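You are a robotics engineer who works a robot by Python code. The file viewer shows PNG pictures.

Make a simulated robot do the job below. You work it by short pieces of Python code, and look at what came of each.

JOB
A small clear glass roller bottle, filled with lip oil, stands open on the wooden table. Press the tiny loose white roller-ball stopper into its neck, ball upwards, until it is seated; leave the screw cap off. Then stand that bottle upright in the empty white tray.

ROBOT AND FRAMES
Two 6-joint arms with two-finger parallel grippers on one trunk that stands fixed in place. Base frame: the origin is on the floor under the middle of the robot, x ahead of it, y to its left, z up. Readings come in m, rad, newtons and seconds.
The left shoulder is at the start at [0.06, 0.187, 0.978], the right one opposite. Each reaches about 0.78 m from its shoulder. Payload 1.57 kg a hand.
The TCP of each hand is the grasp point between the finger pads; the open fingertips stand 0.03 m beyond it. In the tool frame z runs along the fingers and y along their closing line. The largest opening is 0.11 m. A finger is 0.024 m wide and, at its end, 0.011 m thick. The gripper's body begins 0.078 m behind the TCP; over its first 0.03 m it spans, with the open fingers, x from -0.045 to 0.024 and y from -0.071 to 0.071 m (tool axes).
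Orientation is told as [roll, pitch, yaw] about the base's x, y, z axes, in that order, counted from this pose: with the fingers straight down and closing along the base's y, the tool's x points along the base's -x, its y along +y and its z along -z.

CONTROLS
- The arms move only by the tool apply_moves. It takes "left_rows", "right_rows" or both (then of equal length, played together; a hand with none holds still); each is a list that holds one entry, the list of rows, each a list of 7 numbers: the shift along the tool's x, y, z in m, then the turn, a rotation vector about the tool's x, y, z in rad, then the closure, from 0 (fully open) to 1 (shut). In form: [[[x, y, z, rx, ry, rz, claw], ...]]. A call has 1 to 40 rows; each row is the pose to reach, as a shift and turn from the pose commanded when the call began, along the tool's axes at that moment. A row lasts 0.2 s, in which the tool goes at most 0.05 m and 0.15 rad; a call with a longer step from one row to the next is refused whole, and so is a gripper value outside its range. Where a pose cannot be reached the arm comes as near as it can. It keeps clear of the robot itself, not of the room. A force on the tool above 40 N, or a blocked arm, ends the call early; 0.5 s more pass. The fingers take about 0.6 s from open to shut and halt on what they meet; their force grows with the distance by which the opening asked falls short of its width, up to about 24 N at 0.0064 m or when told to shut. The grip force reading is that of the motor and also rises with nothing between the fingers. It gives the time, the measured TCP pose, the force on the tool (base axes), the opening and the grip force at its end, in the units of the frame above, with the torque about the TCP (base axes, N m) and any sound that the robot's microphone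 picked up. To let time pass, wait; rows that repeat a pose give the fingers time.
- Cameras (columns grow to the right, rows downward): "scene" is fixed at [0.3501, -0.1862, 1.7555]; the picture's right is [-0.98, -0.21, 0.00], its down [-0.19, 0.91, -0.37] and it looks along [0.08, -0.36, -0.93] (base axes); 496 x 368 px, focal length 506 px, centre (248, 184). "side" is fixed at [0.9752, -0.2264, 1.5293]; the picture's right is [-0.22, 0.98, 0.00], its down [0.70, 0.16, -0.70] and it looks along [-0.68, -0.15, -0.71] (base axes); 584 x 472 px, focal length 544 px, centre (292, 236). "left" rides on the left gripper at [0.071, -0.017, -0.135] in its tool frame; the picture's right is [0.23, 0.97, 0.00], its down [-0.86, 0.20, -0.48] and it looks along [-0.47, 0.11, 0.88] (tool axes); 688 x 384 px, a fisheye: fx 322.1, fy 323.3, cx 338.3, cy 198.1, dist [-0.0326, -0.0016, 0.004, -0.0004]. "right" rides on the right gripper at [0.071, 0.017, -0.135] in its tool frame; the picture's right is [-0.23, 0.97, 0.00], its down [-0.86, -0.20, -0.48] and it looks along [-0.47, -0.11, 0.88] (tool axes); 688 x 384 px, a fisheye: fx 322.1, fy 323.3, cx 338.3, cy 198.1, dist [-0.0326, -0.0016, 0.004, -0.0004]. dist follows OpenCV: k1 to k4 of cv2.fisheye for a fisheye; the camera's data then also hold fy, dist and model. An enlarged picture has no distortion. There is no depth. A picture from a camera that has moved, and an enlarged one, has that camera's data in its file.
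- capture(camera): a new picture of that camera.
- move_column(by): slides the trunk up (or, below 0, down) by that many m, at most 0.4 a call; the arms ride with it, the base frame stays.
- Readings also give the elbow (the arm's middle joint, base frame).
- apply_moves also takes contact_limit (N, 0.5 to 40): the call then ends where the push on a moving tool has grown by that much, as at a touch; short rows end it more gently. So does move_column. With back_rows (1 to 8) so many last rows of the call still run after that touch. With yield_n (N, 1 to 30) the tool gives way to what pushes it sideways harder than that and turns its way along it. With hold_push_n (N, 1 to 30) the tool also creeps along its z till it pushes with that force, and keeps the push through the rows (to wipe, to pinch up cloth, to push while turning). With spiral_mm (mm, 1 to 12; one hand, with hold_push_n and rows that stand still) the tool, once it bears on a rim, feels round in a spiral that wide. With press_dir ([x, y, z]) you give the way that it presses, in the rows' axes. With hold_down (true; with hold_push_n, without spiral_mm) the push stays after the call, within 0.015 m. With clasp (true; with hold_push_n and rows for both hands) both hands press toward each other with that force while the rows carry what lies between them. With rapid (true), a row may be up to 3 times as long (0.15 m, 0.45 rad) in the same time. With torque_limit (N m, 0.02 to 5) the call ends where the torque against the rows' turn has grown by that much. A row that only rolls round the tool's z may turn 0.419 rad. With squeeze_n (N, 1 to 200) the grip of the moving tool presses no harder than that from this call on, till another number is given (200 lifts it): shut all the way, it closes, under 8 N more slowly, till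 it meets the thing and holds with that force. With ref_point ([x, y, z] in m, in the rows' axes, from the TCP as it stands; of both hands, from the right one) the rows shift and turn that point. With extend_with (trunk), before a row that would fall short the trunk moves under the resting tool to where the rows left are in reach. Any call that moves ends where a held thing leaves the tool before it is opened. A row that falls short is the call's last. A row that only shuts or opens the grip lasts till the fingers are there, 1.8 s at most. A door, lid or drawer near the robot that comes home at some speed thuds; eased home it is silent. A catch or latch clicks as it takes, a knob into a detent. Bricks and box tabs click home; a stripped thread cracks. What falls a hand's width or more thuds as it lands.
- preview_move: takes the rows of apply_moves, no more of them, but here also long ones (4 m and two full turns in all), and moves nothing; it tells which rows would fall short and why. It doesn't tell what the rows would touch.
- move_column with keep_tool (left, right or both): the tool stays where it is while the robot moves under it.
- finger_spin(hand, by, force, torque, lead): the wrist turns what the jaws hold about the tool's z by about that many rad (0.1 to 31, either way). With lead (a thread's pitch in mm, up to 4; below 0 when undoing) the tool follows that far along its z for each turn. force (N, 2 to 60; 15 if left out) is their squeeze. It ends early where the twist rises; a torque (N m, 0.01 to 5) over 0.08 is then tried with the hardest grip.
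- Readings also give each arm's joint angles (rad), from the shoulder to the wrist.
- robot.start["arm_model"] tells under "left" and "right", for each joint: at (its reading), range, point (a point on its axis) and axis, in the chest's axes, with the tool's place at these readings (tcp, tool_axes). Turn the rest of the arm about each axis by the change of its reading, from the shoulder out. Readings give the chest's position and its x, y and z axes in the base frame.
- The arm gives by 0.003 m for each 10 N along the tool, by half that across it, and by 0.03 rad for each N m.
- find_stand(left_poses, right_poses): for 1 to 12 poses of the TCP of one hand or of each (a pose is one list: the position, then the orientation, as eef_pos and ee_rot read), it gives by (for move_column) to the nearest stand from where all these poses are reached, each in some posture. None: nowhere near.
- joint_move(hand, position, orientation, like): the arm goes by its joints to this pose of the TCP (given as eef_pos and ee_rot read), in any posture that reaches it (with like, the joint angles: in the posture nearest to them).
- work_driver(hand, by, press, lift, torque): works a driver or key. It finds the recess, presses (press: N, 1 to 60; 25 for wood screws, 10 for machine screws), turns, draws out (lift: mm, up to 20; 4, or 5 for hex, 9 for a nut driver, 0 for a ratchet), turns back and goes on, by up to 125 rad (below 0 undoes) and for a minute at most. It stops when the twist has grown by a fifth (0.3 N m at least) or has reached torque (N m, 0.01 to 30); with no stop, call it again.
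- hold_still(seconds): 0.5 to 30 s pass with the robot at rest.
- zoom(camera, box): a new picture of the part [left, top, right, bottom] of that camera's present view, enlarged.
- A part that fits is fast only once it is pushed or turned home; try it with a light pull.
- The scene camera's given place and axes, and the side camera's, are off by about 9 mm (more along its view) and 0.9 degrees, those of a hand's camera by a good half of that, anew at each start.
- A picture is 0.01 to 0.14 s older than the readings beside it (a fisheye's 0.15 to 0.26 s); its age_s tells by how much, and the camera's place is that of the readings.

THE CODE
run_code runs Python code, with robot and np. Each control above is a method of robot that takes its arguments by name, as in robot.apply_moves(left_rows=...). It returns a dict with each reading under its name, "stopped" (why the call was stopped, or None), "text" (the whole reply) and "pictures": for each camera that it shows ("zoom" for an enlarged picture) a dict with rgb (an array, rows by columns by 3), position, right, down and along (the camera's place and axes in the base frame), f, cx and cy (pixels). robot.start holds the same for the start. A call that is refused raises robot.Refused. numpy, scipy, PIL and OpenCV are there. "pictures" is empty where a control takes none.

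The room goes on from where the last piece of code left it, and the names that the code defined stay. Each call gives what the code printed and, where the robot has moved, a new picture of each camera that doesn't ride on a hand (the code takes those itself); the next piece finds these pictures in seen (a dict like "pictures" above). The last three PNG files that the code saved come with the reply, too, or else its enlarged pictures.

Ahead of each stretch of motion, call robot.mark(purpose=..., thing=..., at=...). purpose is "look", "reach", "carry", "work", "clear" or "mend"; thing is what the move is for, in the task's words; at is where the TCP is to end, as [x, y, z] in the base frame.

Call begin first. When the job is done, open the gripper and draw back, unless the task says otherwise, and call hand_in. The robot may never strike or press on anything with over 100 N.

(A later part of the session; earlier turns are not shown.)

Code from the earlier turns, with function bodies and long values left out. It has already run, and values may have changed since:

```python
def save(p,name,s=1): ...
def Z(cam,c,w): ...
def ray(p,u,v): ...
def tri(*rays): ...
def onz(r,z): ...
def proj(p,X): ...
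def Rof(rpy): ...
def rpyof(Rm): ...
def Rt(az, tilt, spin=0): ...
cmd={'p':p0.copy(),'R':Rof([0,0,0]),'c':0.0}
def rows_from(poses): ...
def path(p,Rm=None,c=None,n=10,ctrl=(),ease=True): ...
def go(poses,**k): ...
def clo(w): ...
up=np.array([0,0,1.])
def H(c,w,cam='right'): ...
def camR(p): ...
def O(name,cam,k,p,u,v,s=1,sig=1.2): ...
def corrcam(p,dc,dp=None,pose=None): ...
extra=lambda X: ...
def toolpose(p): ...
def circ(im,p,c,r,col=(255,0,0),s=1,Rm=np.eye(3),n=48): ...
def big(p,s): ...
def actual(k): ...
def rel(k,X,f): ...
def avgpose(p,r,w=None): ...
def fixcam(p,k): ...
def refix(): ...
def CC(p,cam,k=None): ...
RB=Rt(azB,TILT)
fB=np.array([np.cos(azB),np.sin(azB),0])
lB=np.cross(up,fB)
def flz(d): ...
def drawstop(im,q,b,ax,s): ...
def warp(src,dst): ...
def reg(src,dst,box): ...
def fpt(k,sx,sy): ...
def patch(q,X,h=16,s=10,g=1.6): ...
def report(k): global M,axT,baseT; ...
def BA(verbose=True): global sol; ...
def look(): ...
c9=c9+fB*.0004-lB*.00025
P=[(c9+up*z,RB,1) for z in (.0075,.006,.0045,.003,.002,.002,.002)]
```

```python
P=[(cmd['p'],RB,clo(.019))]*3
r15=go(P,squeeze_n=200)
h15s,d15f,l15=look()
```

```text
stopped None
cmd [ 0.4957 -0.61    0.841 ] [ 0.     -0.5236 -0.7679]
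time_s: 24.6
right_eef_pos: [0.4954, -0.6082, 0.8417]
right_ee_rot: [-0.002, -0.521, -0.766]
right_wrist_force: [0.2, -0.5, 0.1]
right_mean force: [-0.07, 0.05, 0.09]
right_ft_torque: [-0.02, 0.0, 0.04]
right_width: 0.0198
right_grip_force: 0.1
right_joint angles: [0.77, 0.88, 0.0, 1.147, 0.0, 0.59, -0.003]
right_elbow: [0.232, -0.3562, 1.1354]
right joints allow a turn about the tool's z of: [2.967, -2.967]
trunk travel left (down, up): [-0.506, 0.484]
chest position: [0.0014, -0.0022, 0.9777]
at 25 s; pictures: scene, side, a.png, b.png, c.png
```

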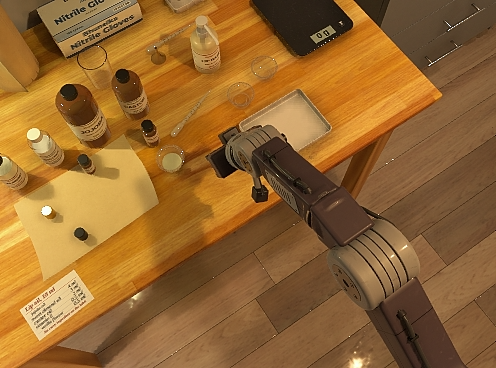

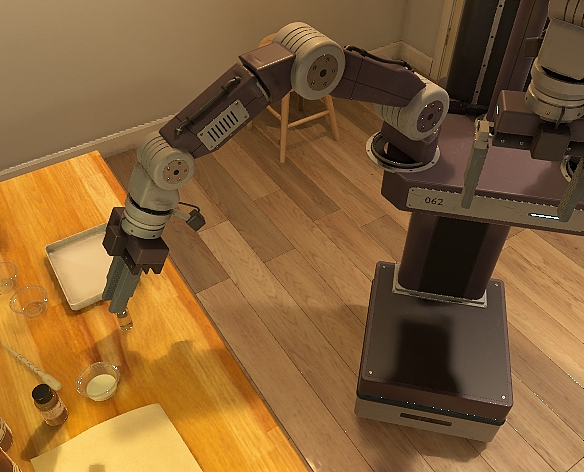

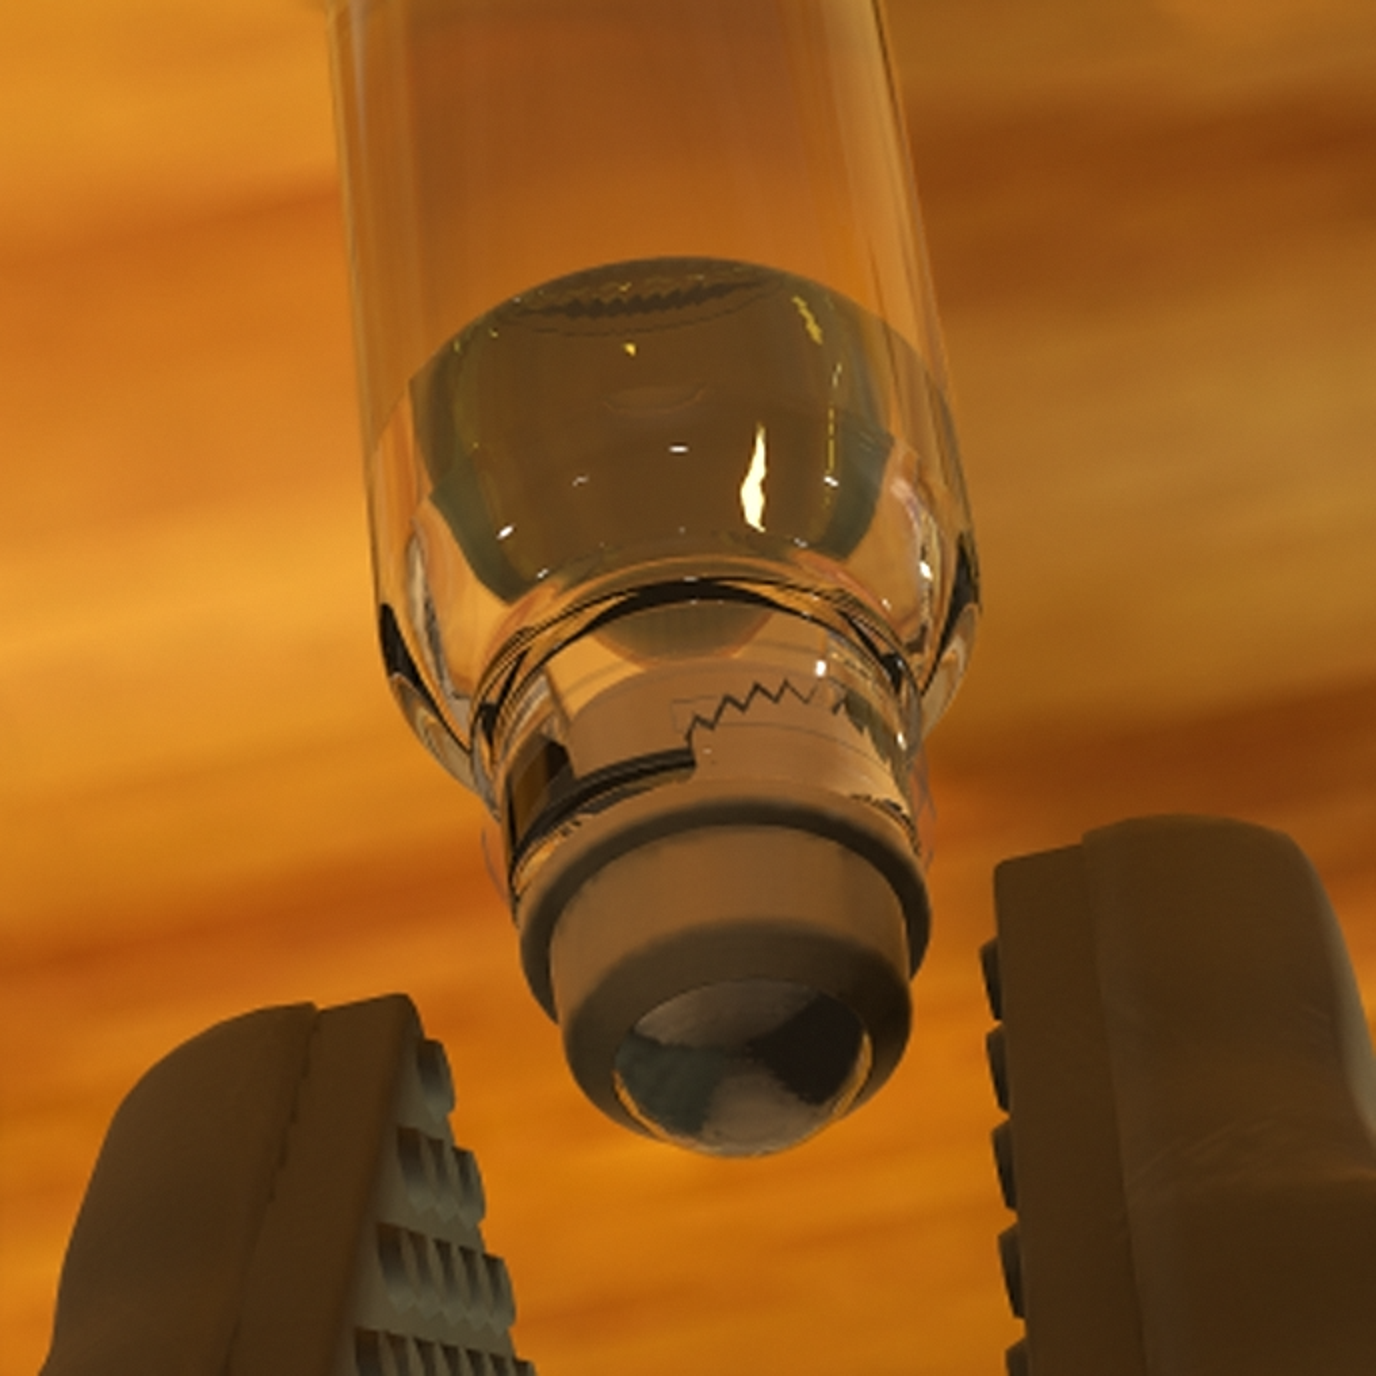

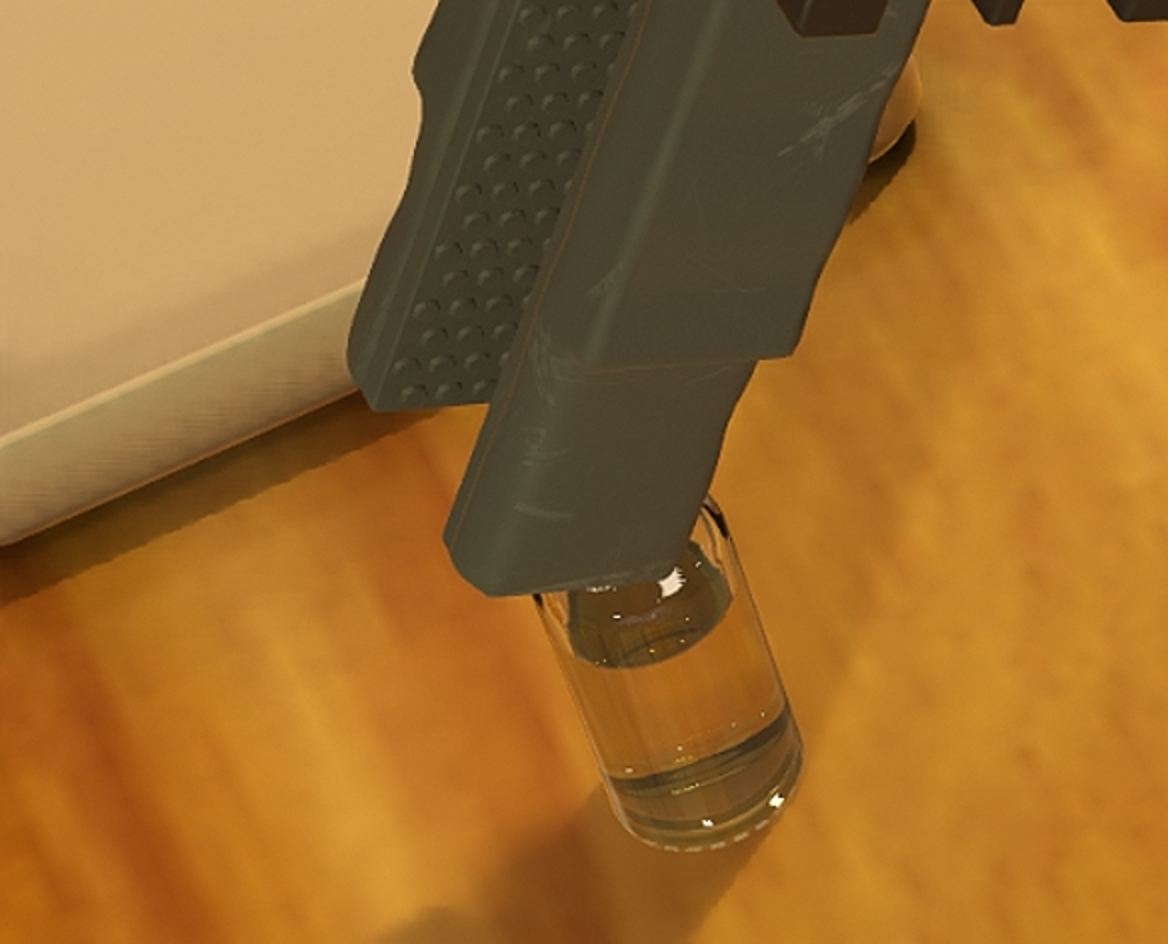

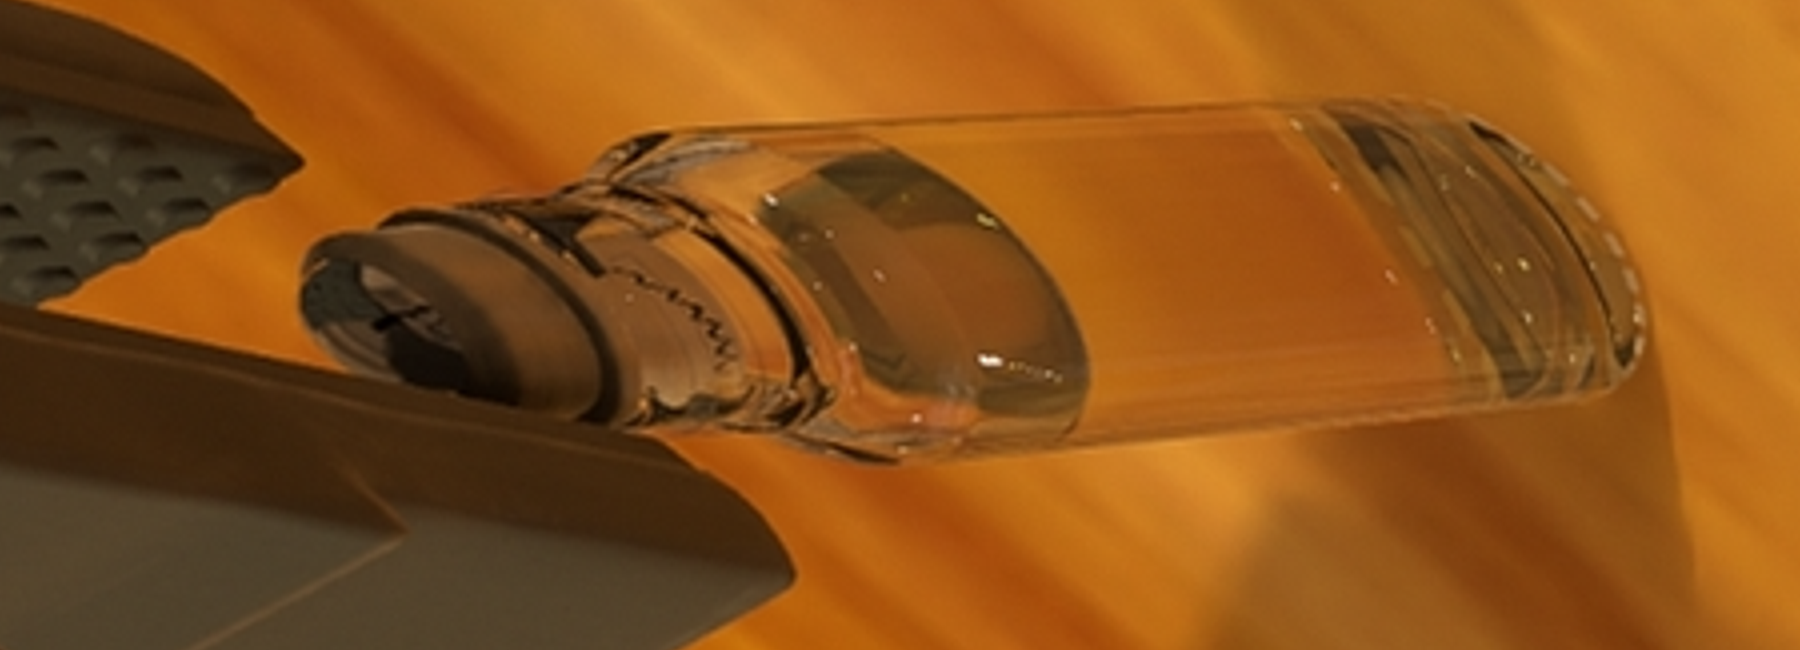

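```python
pg=cmd['p']+lB*.0003
P=[(pg,RB,clo(w)) for w in (.0155,.012,.0085,0,0)]
r16=go(P)
h16s,d16f,l16=look()
```

```text
stopped None
cmd [ 0.4959 -0.6097  0.841 ] [ 0.     -0.5236 -0.7679]
time_s: 26.1
right_eef_pos: [0.4954, -0.6076, 0.8425]
right_ee_rot: [-0.001, -0.517, -0.766]
right_wrist_force: [0.2, -0.3, 1.4]
right_mean force: [0.0, 0.17, -0.21]
right_ft_torque: [0.0, 0.05, 0.01]
right_width: 0.0123
right_grip_force: 15.6
right_joint angles: [0.768, 0.88, 0.0, 1.143, 0.0, 0.597, -0.002]
right_elbow: [0.2337, -0.3543, 1.1342]
right joints allow a turn about the tool's z of: [2.967, -2.967]
trunk travel left (down, up): [-0.506, 0.484]
chest position: [0.0015, -0.0022, 0.9777]
at 26 s; pictures: scene, side, a.png, b.png, c.png
```

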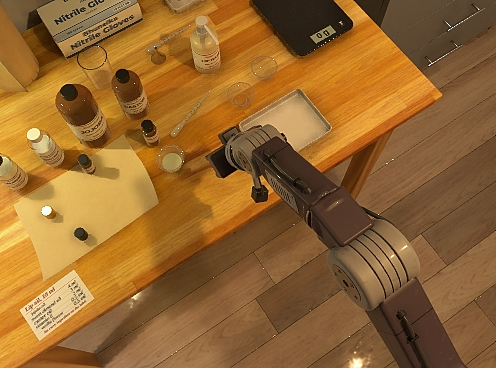

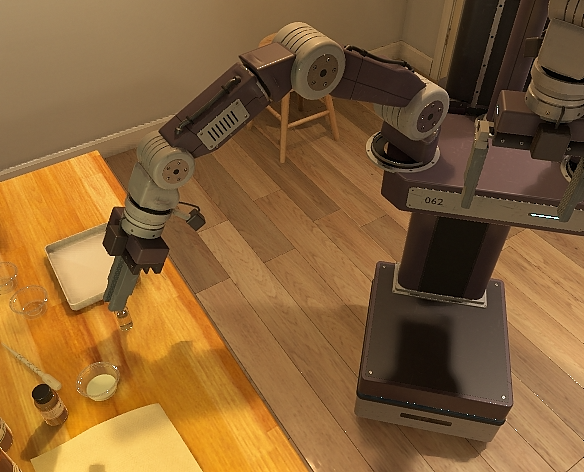

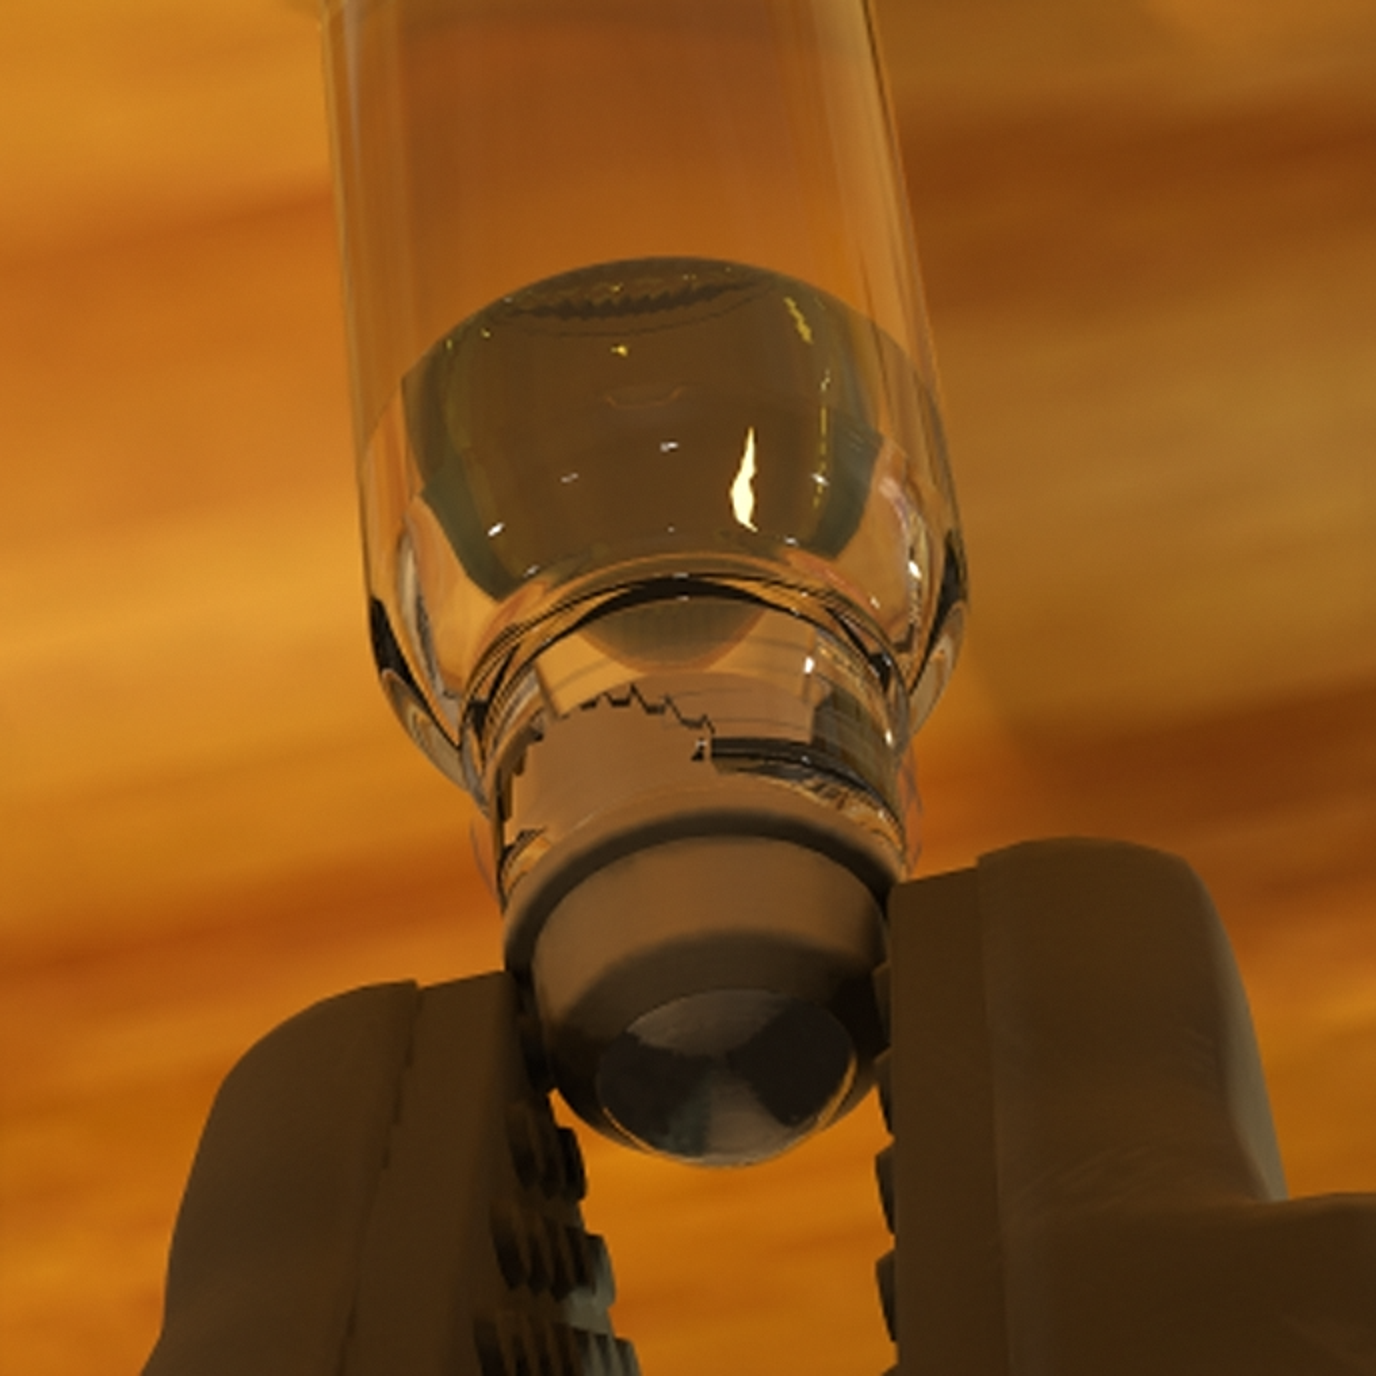

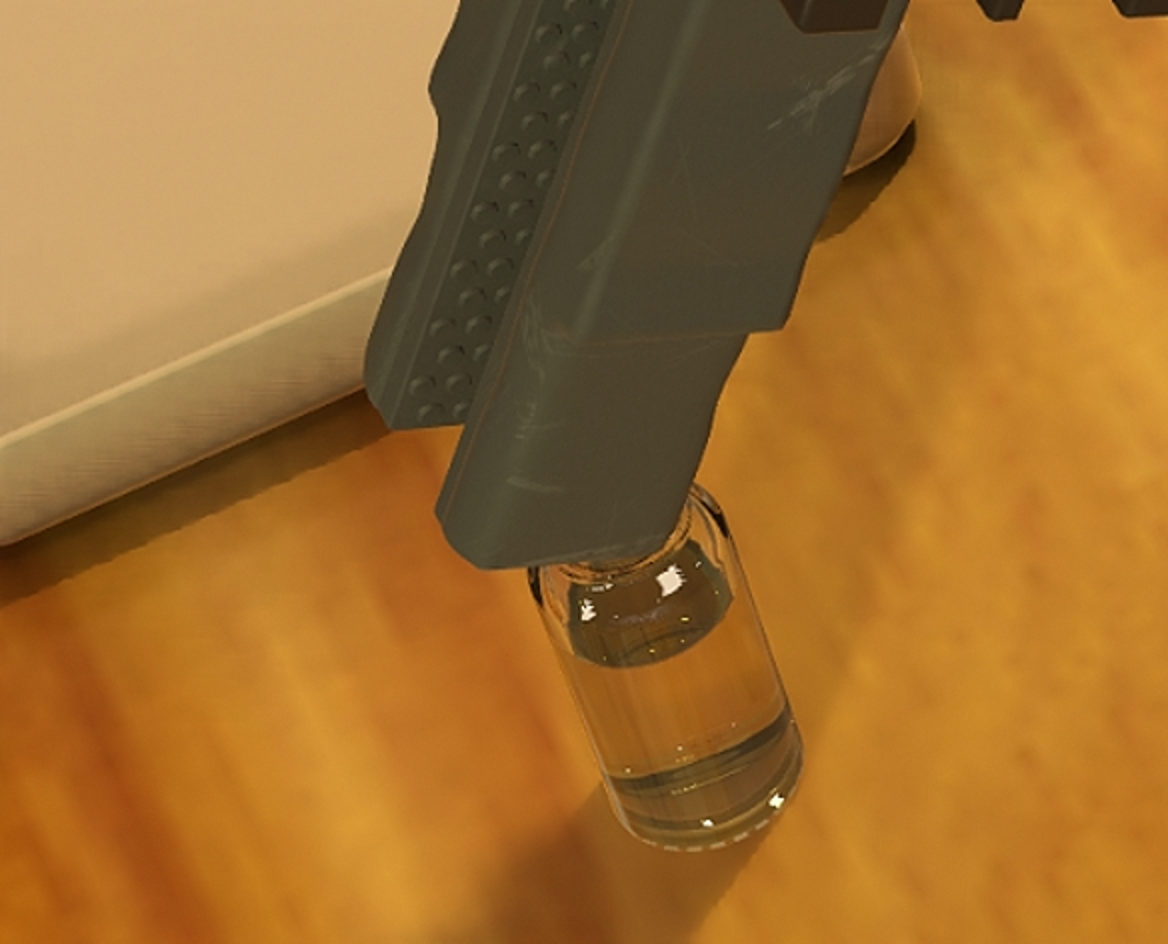

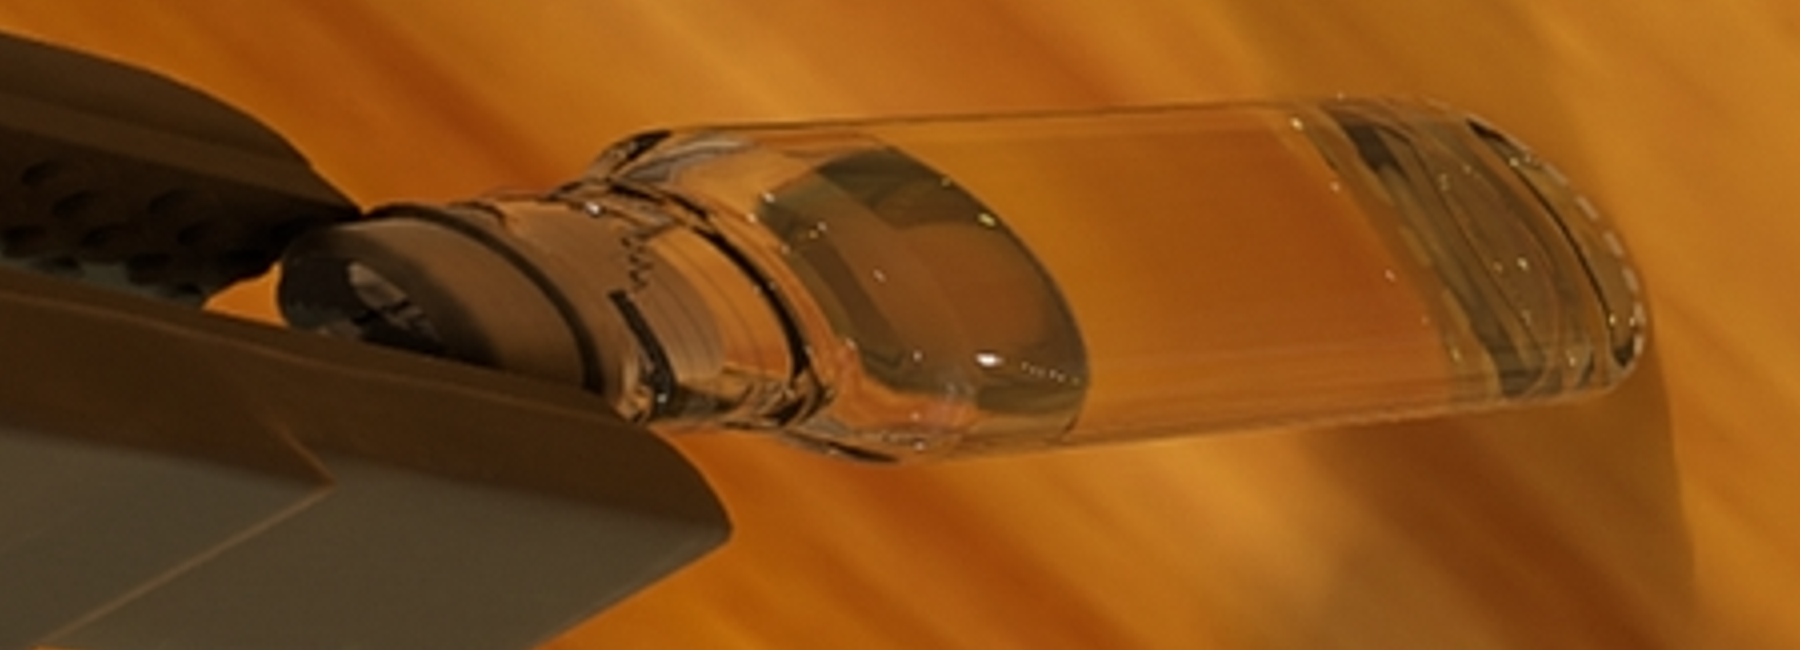

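```python
robot.mark(purpose='work',thing='white roller-ball stopper (press home)',at=[float(a) for a in pg-up*.001])
P=[(pg+fB*z*.05-up*z,RB,1) for z in (.001,.0025,.004,.0055,.007,.008,.008,.008,.008)]
r17=go(P,contact_limit=25)
h17s,d17f,l17=look()
```

```text
stopped None
cmd [ 0.4962 -0.61    0.833 ] [ 0.     -0.5236 -0.7679]
time_s: 28.1
right_eef_pos: [0.4951, -0.6074, 0.8404]
right_ee_rot: [-0.001, -0.53, -0.766]
right_wrist_force: [-0.6, -1.0, 12.4]
right_mean force: [-0.03, 0.01, 12.78]
right_ft_torque: [-0.02, -0.03, 0.0]
right_width: 0.0122
right_grip_force: 15.6
right_joint angles: [0.77, 0.885, 0.0, 1.148, 0.002, 0.578, -0.003]
right_elbow: [0.2348, -0.3562, 1.133]
right joints allow a turn about the tool's z of: [2.967, -2.967]
trunk travel left (down, up): [-0.506, 0.484]
chest position: [-0.0006, -0.0012, 0.978]
at 28 s; pictures: scene, side, a.png, b.png, c.png
```

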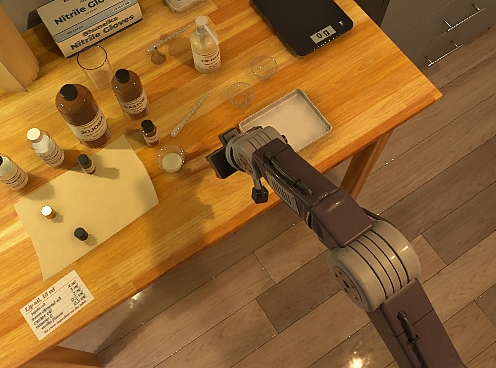

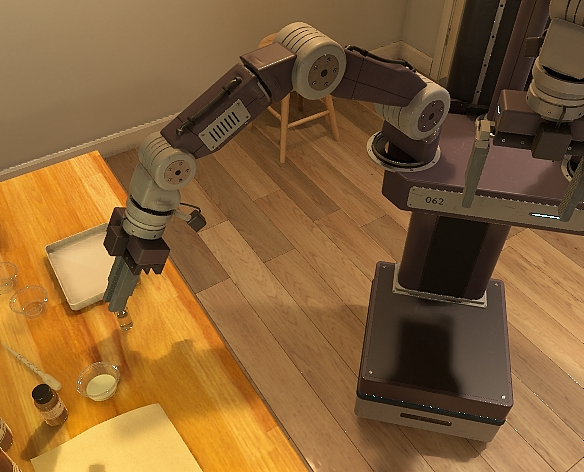

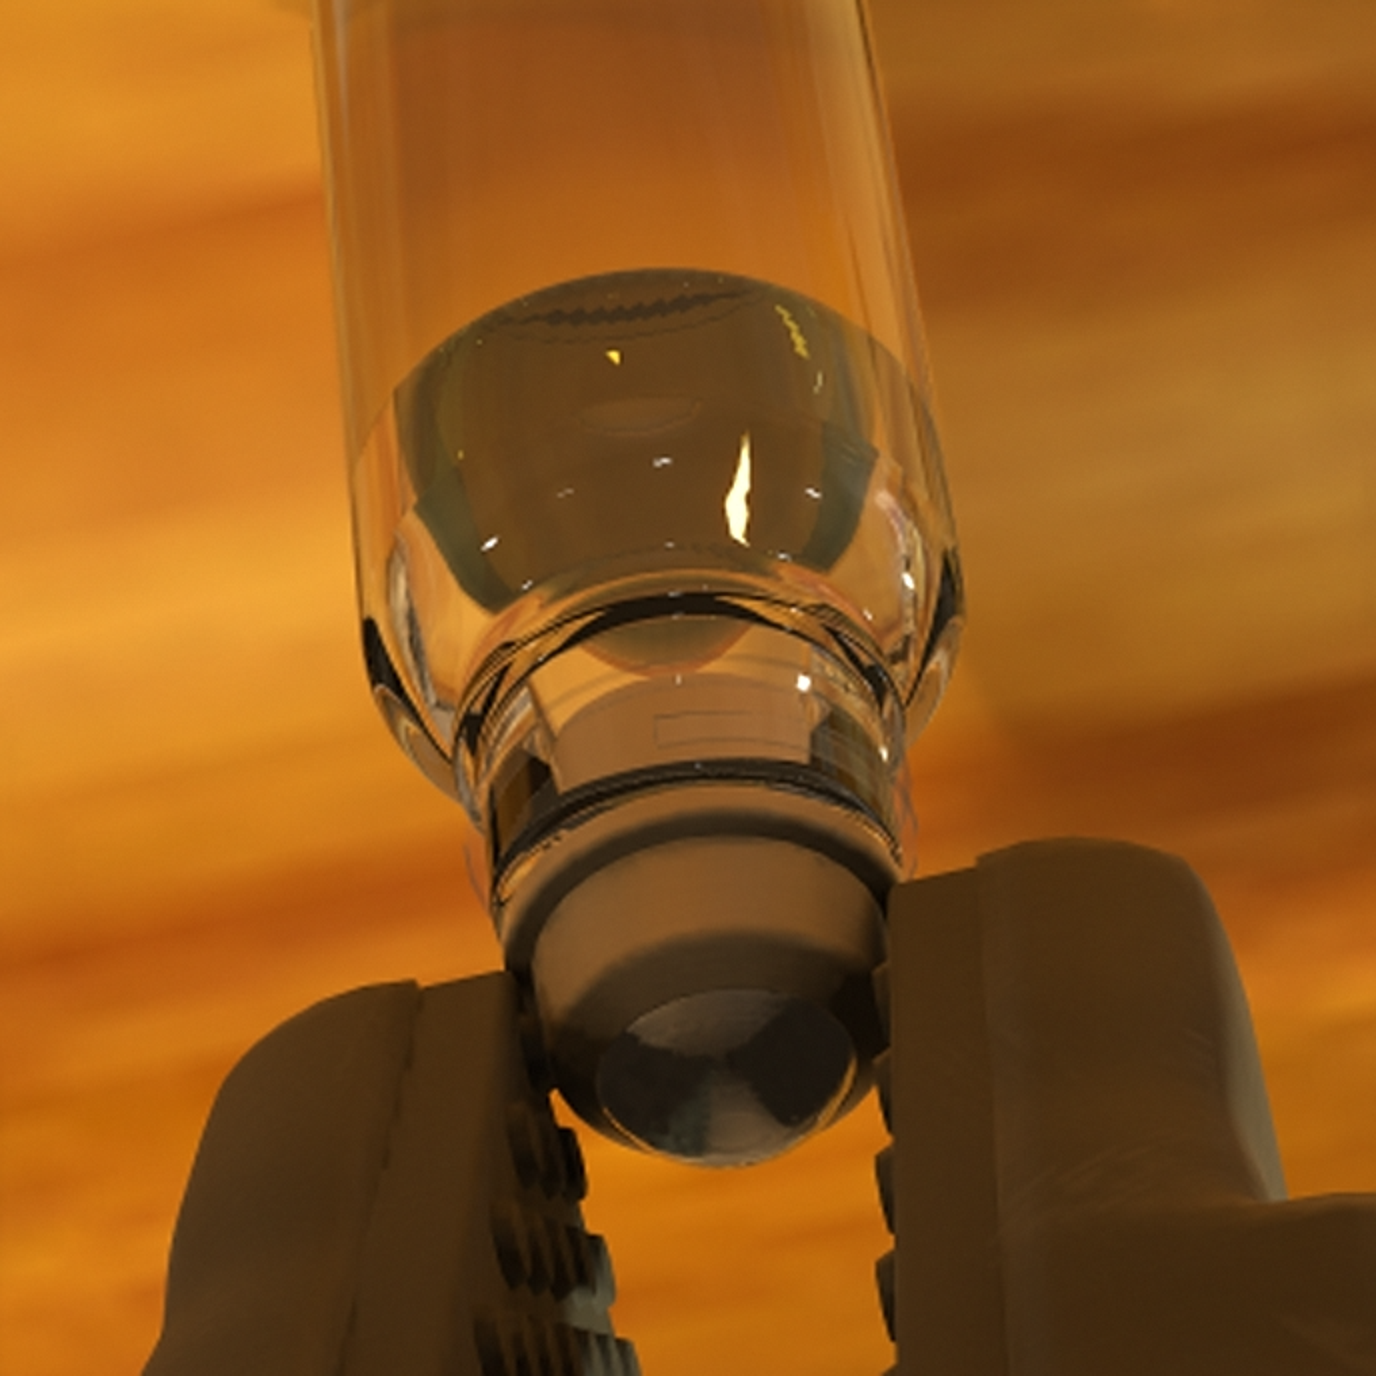

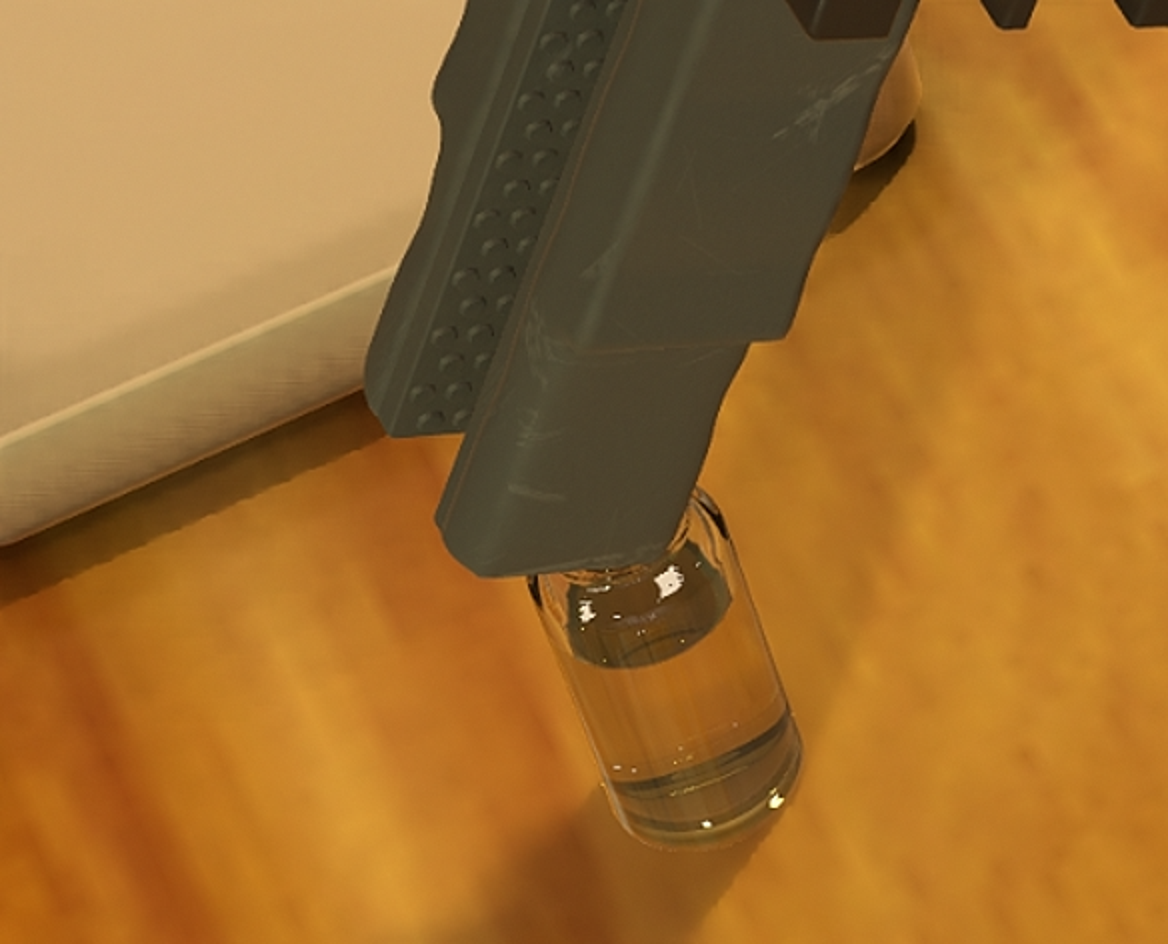

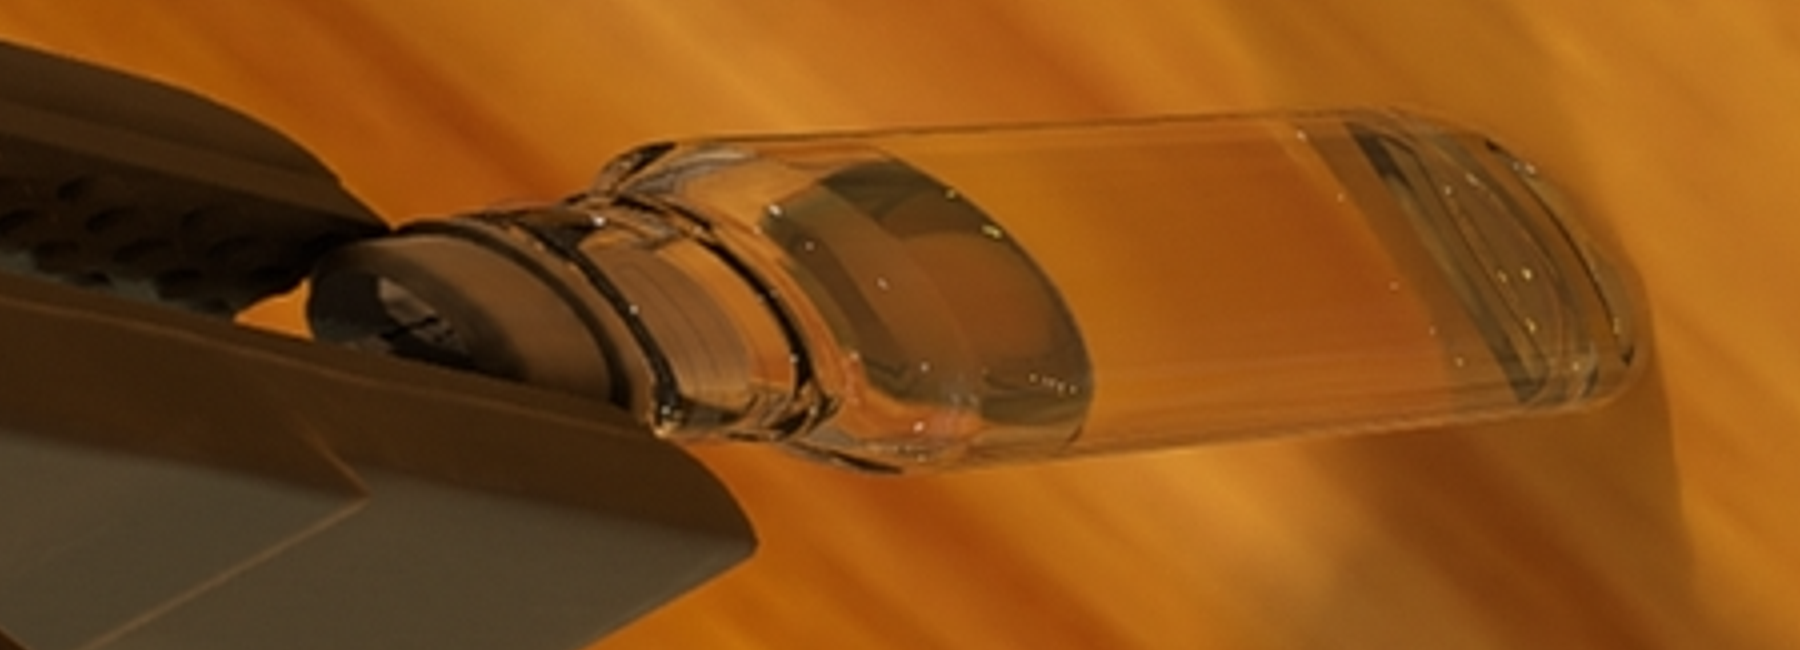

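```python
P=[(pg+fB*z*.05-up*z,RB,1) for z in (.0095,.011,.0125,.014,.014,.014,.014)]
r18=go(P,contact_limit=15)
h18s,d18f,l18=look()
```

```text
stopped None
cmd [ 0.4964 -0.6102  0.827 ] [ 0.     -0.5236 -0.7679]
time_s: 29.7
right_eef_pos: [0.4958, -0.6076, 0.8383]
right_ee_rot: [-0.002, -0.535, -0.765]
right_wrist_force: [-1.6, 0.2, 19.7]
right_mean force: [-1.48, 0.68, 18.37]
right_ft_torque: [-0.08, -0.04, 0.02]
right_width: 0.0122
right_grip_force: 16.3
right_joint angles: [0.768, 0.89, 0.0, 1.154, -0.003, 0.564, 0.0]
right_elbow: [0.2372, -0.3579, 1.1365]
right joints allow a turn about the tool's z of: [2.967, -2.967]
trunk travel left (down, up): [-0.506, 0.484]
chest position: [-0.0018, 0.0006, 0.9787]
heard: snap
at 30 s; pictures: scene, side, a.png, b.png, c.png
```

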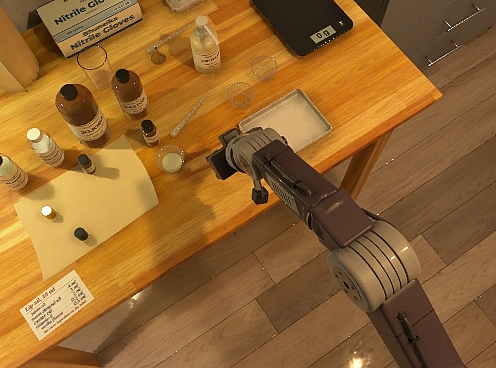

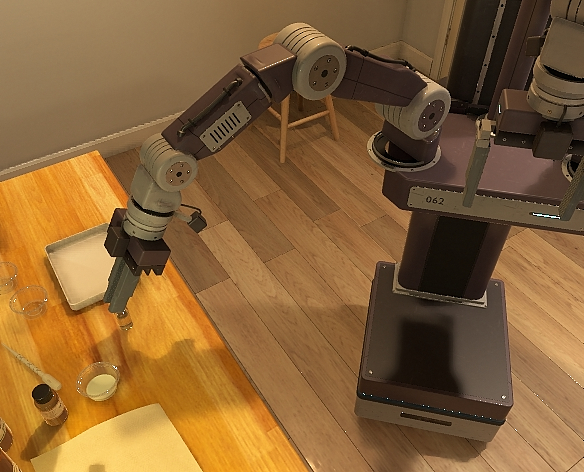

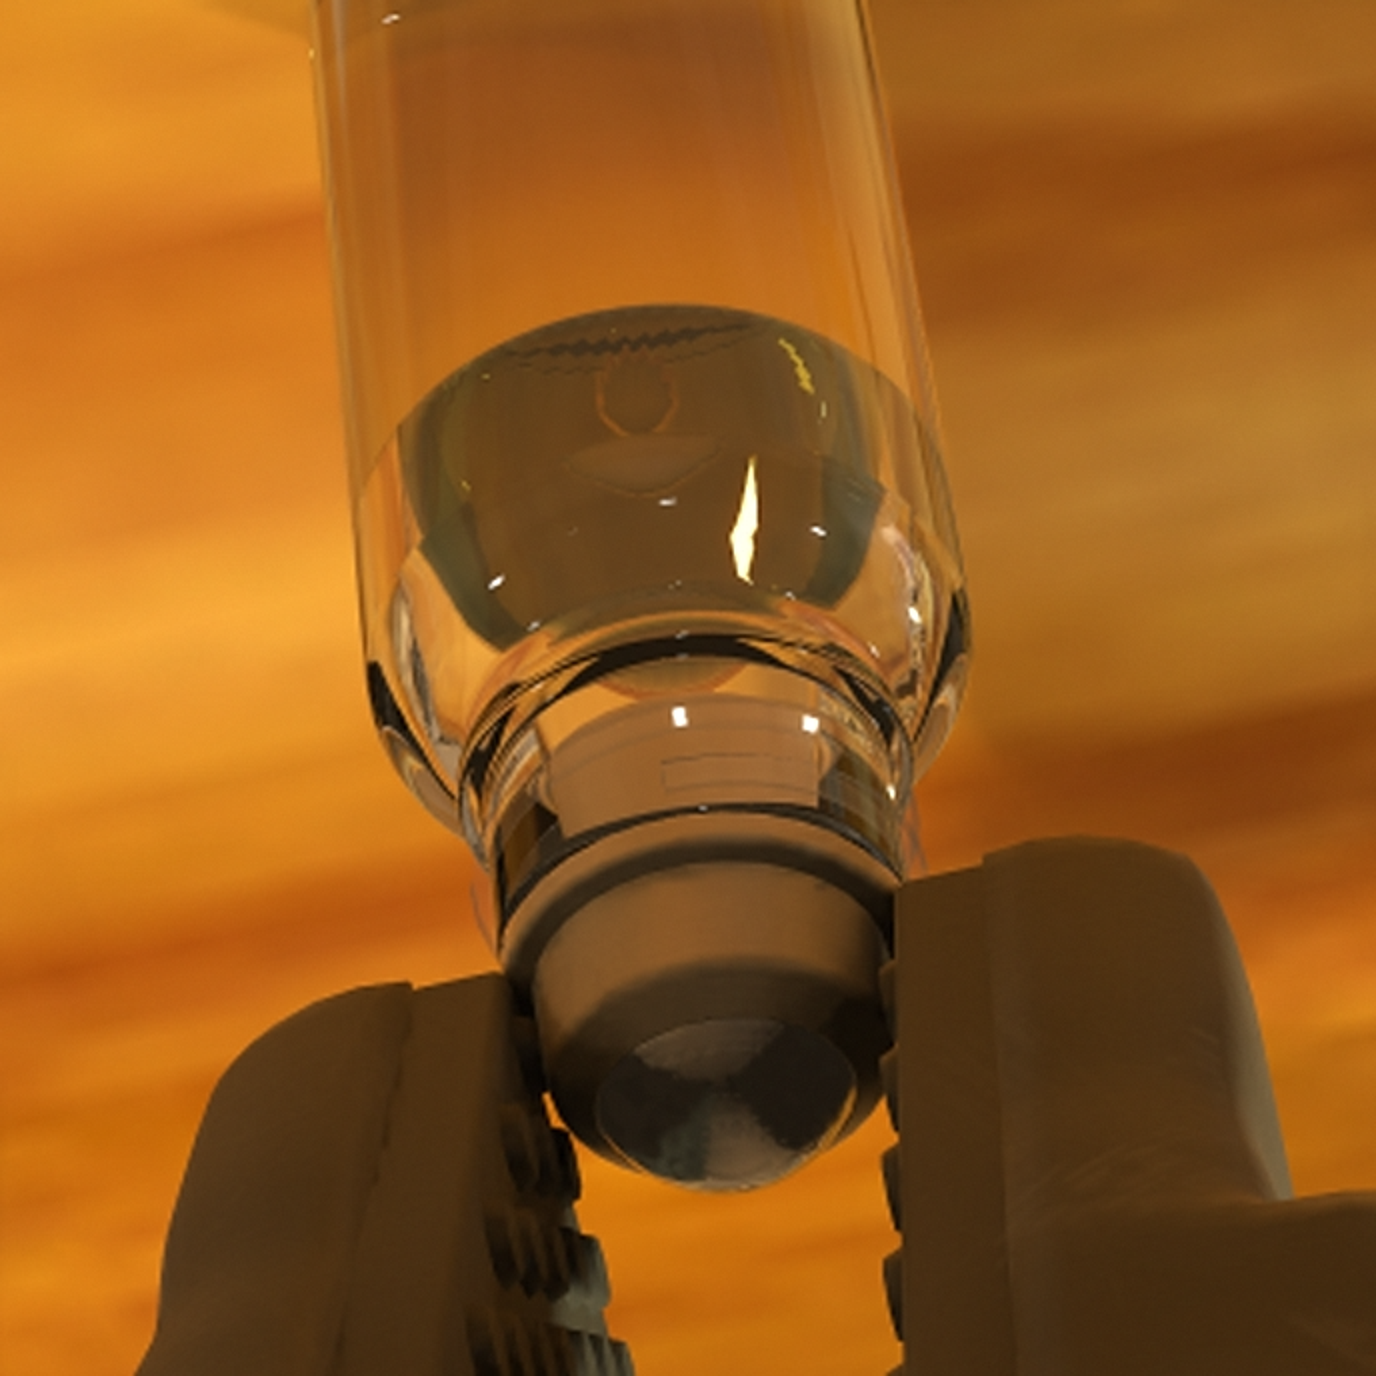

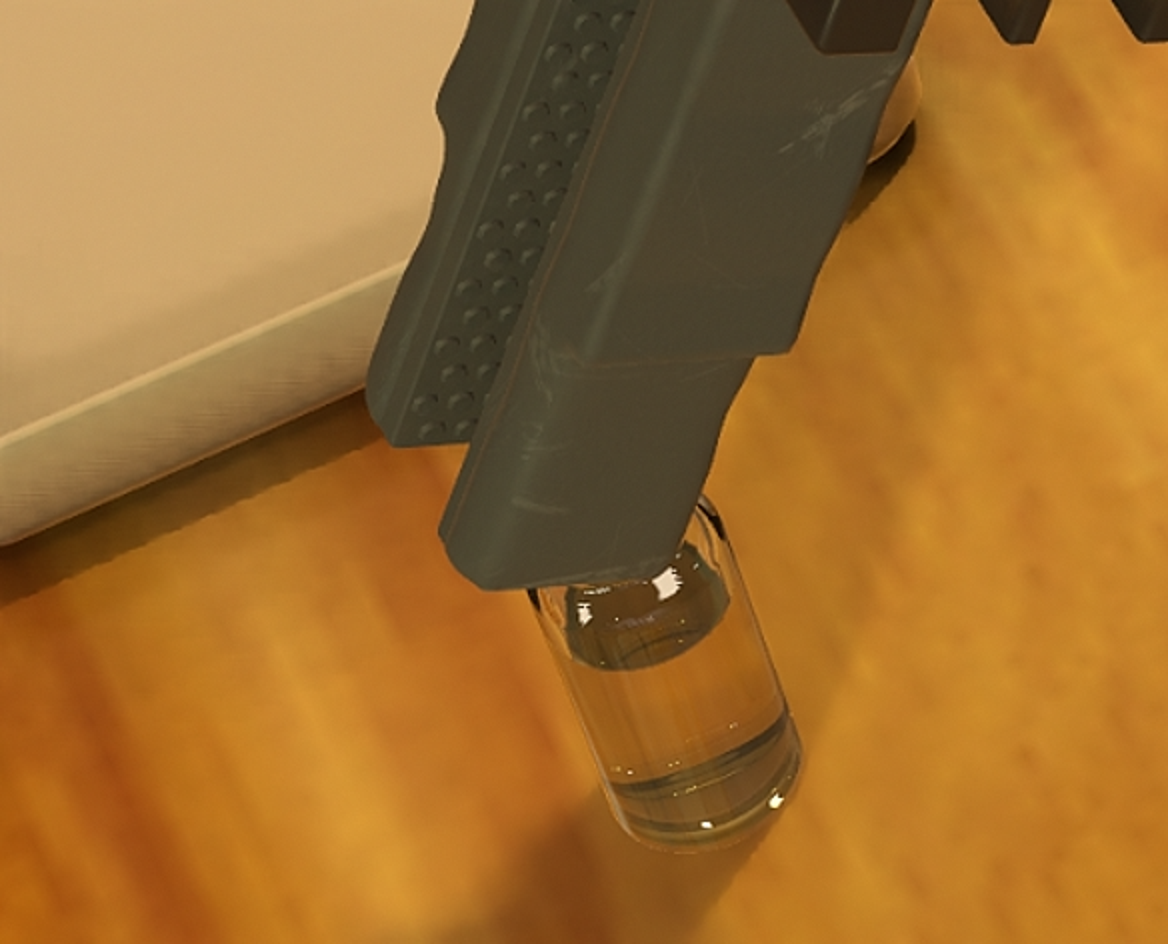

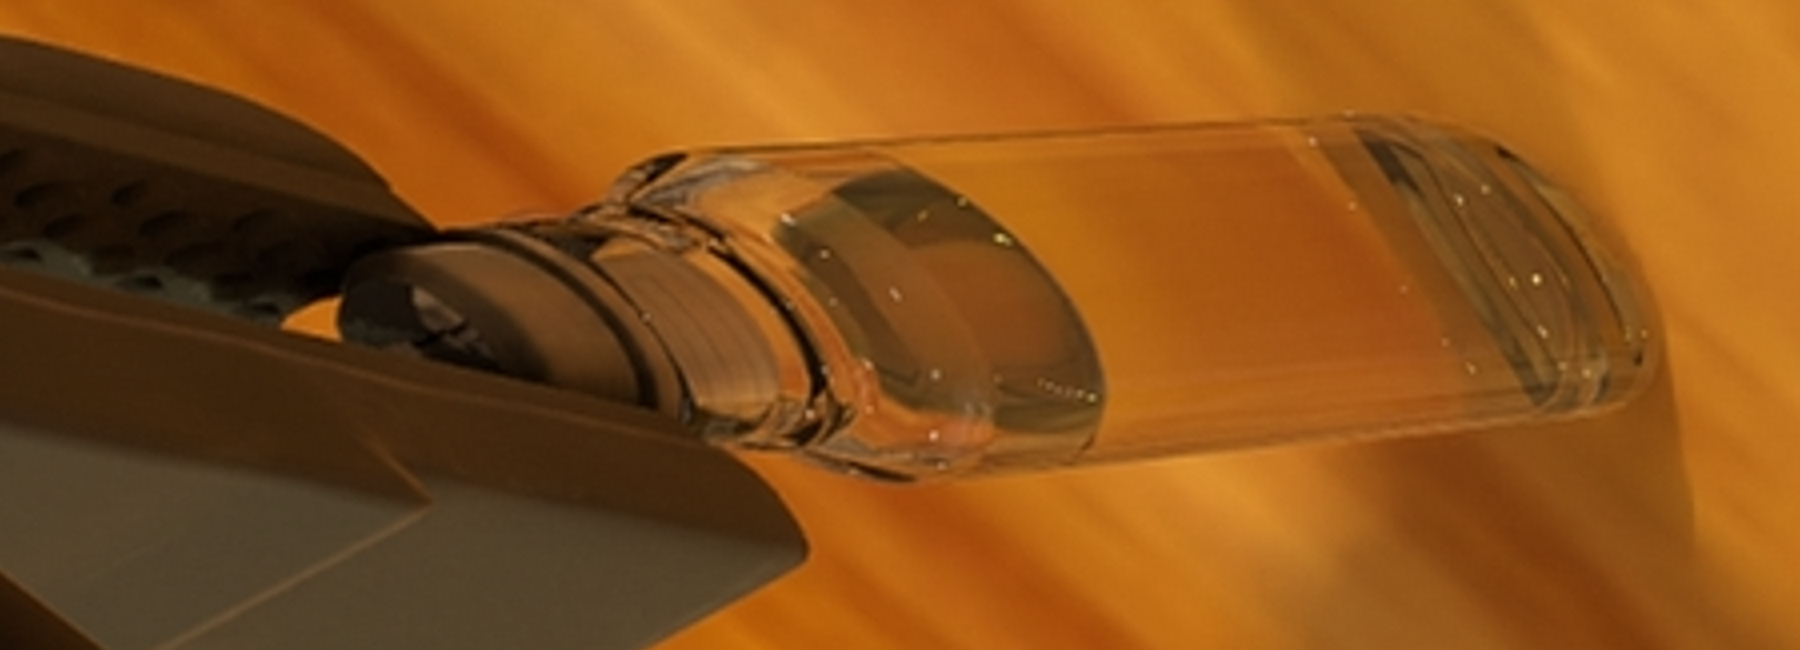

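```python
robot.mark(purpose='work',thing='white roller-ball stopper (light pull to check the seat)',at=[float(a) for a in pg])
P=[(pg+fB*z*.05-up*z,RB,1) for z in (.011,.007,.004,.002,0,0,0,0)]
r19=go(P)
h19s,d19f,l19=look()
```

```text
stopped None
cmd [ 0.4959 -0.6097  0.841 ] [ 0.     -0.5236 -0.7679]
time_s: 31.4
right_eef_pos: [0.4949, -0.6079, 0.8417]
right_ee_rot: [-0.002, -0.518, -0.767]
right_wrist_force: [-0.2, 0.5, 0.8]
right_mean force: [-0.4, -0.23, 0.35]
right_ft_torque: [-0.01, 0.0, -0.01]
right_width: 0.0122
right_grip_force: 16.3
right_joint angles: [0.768, 0.88, 0.0, 1.145, -0.002, 0.597, 0.0]
right_elbow: [0.2338, -0.357, 1.1357]
right joints allow a turn about the tool's z of: [2.967, -2.967]
trunk travel left (down, up): [-0.506, 0.484]
chest position: [0.002, -0.0009, 0.9782]
at 31 s; pictures: scene, side, a.png, b.png, c.png
```

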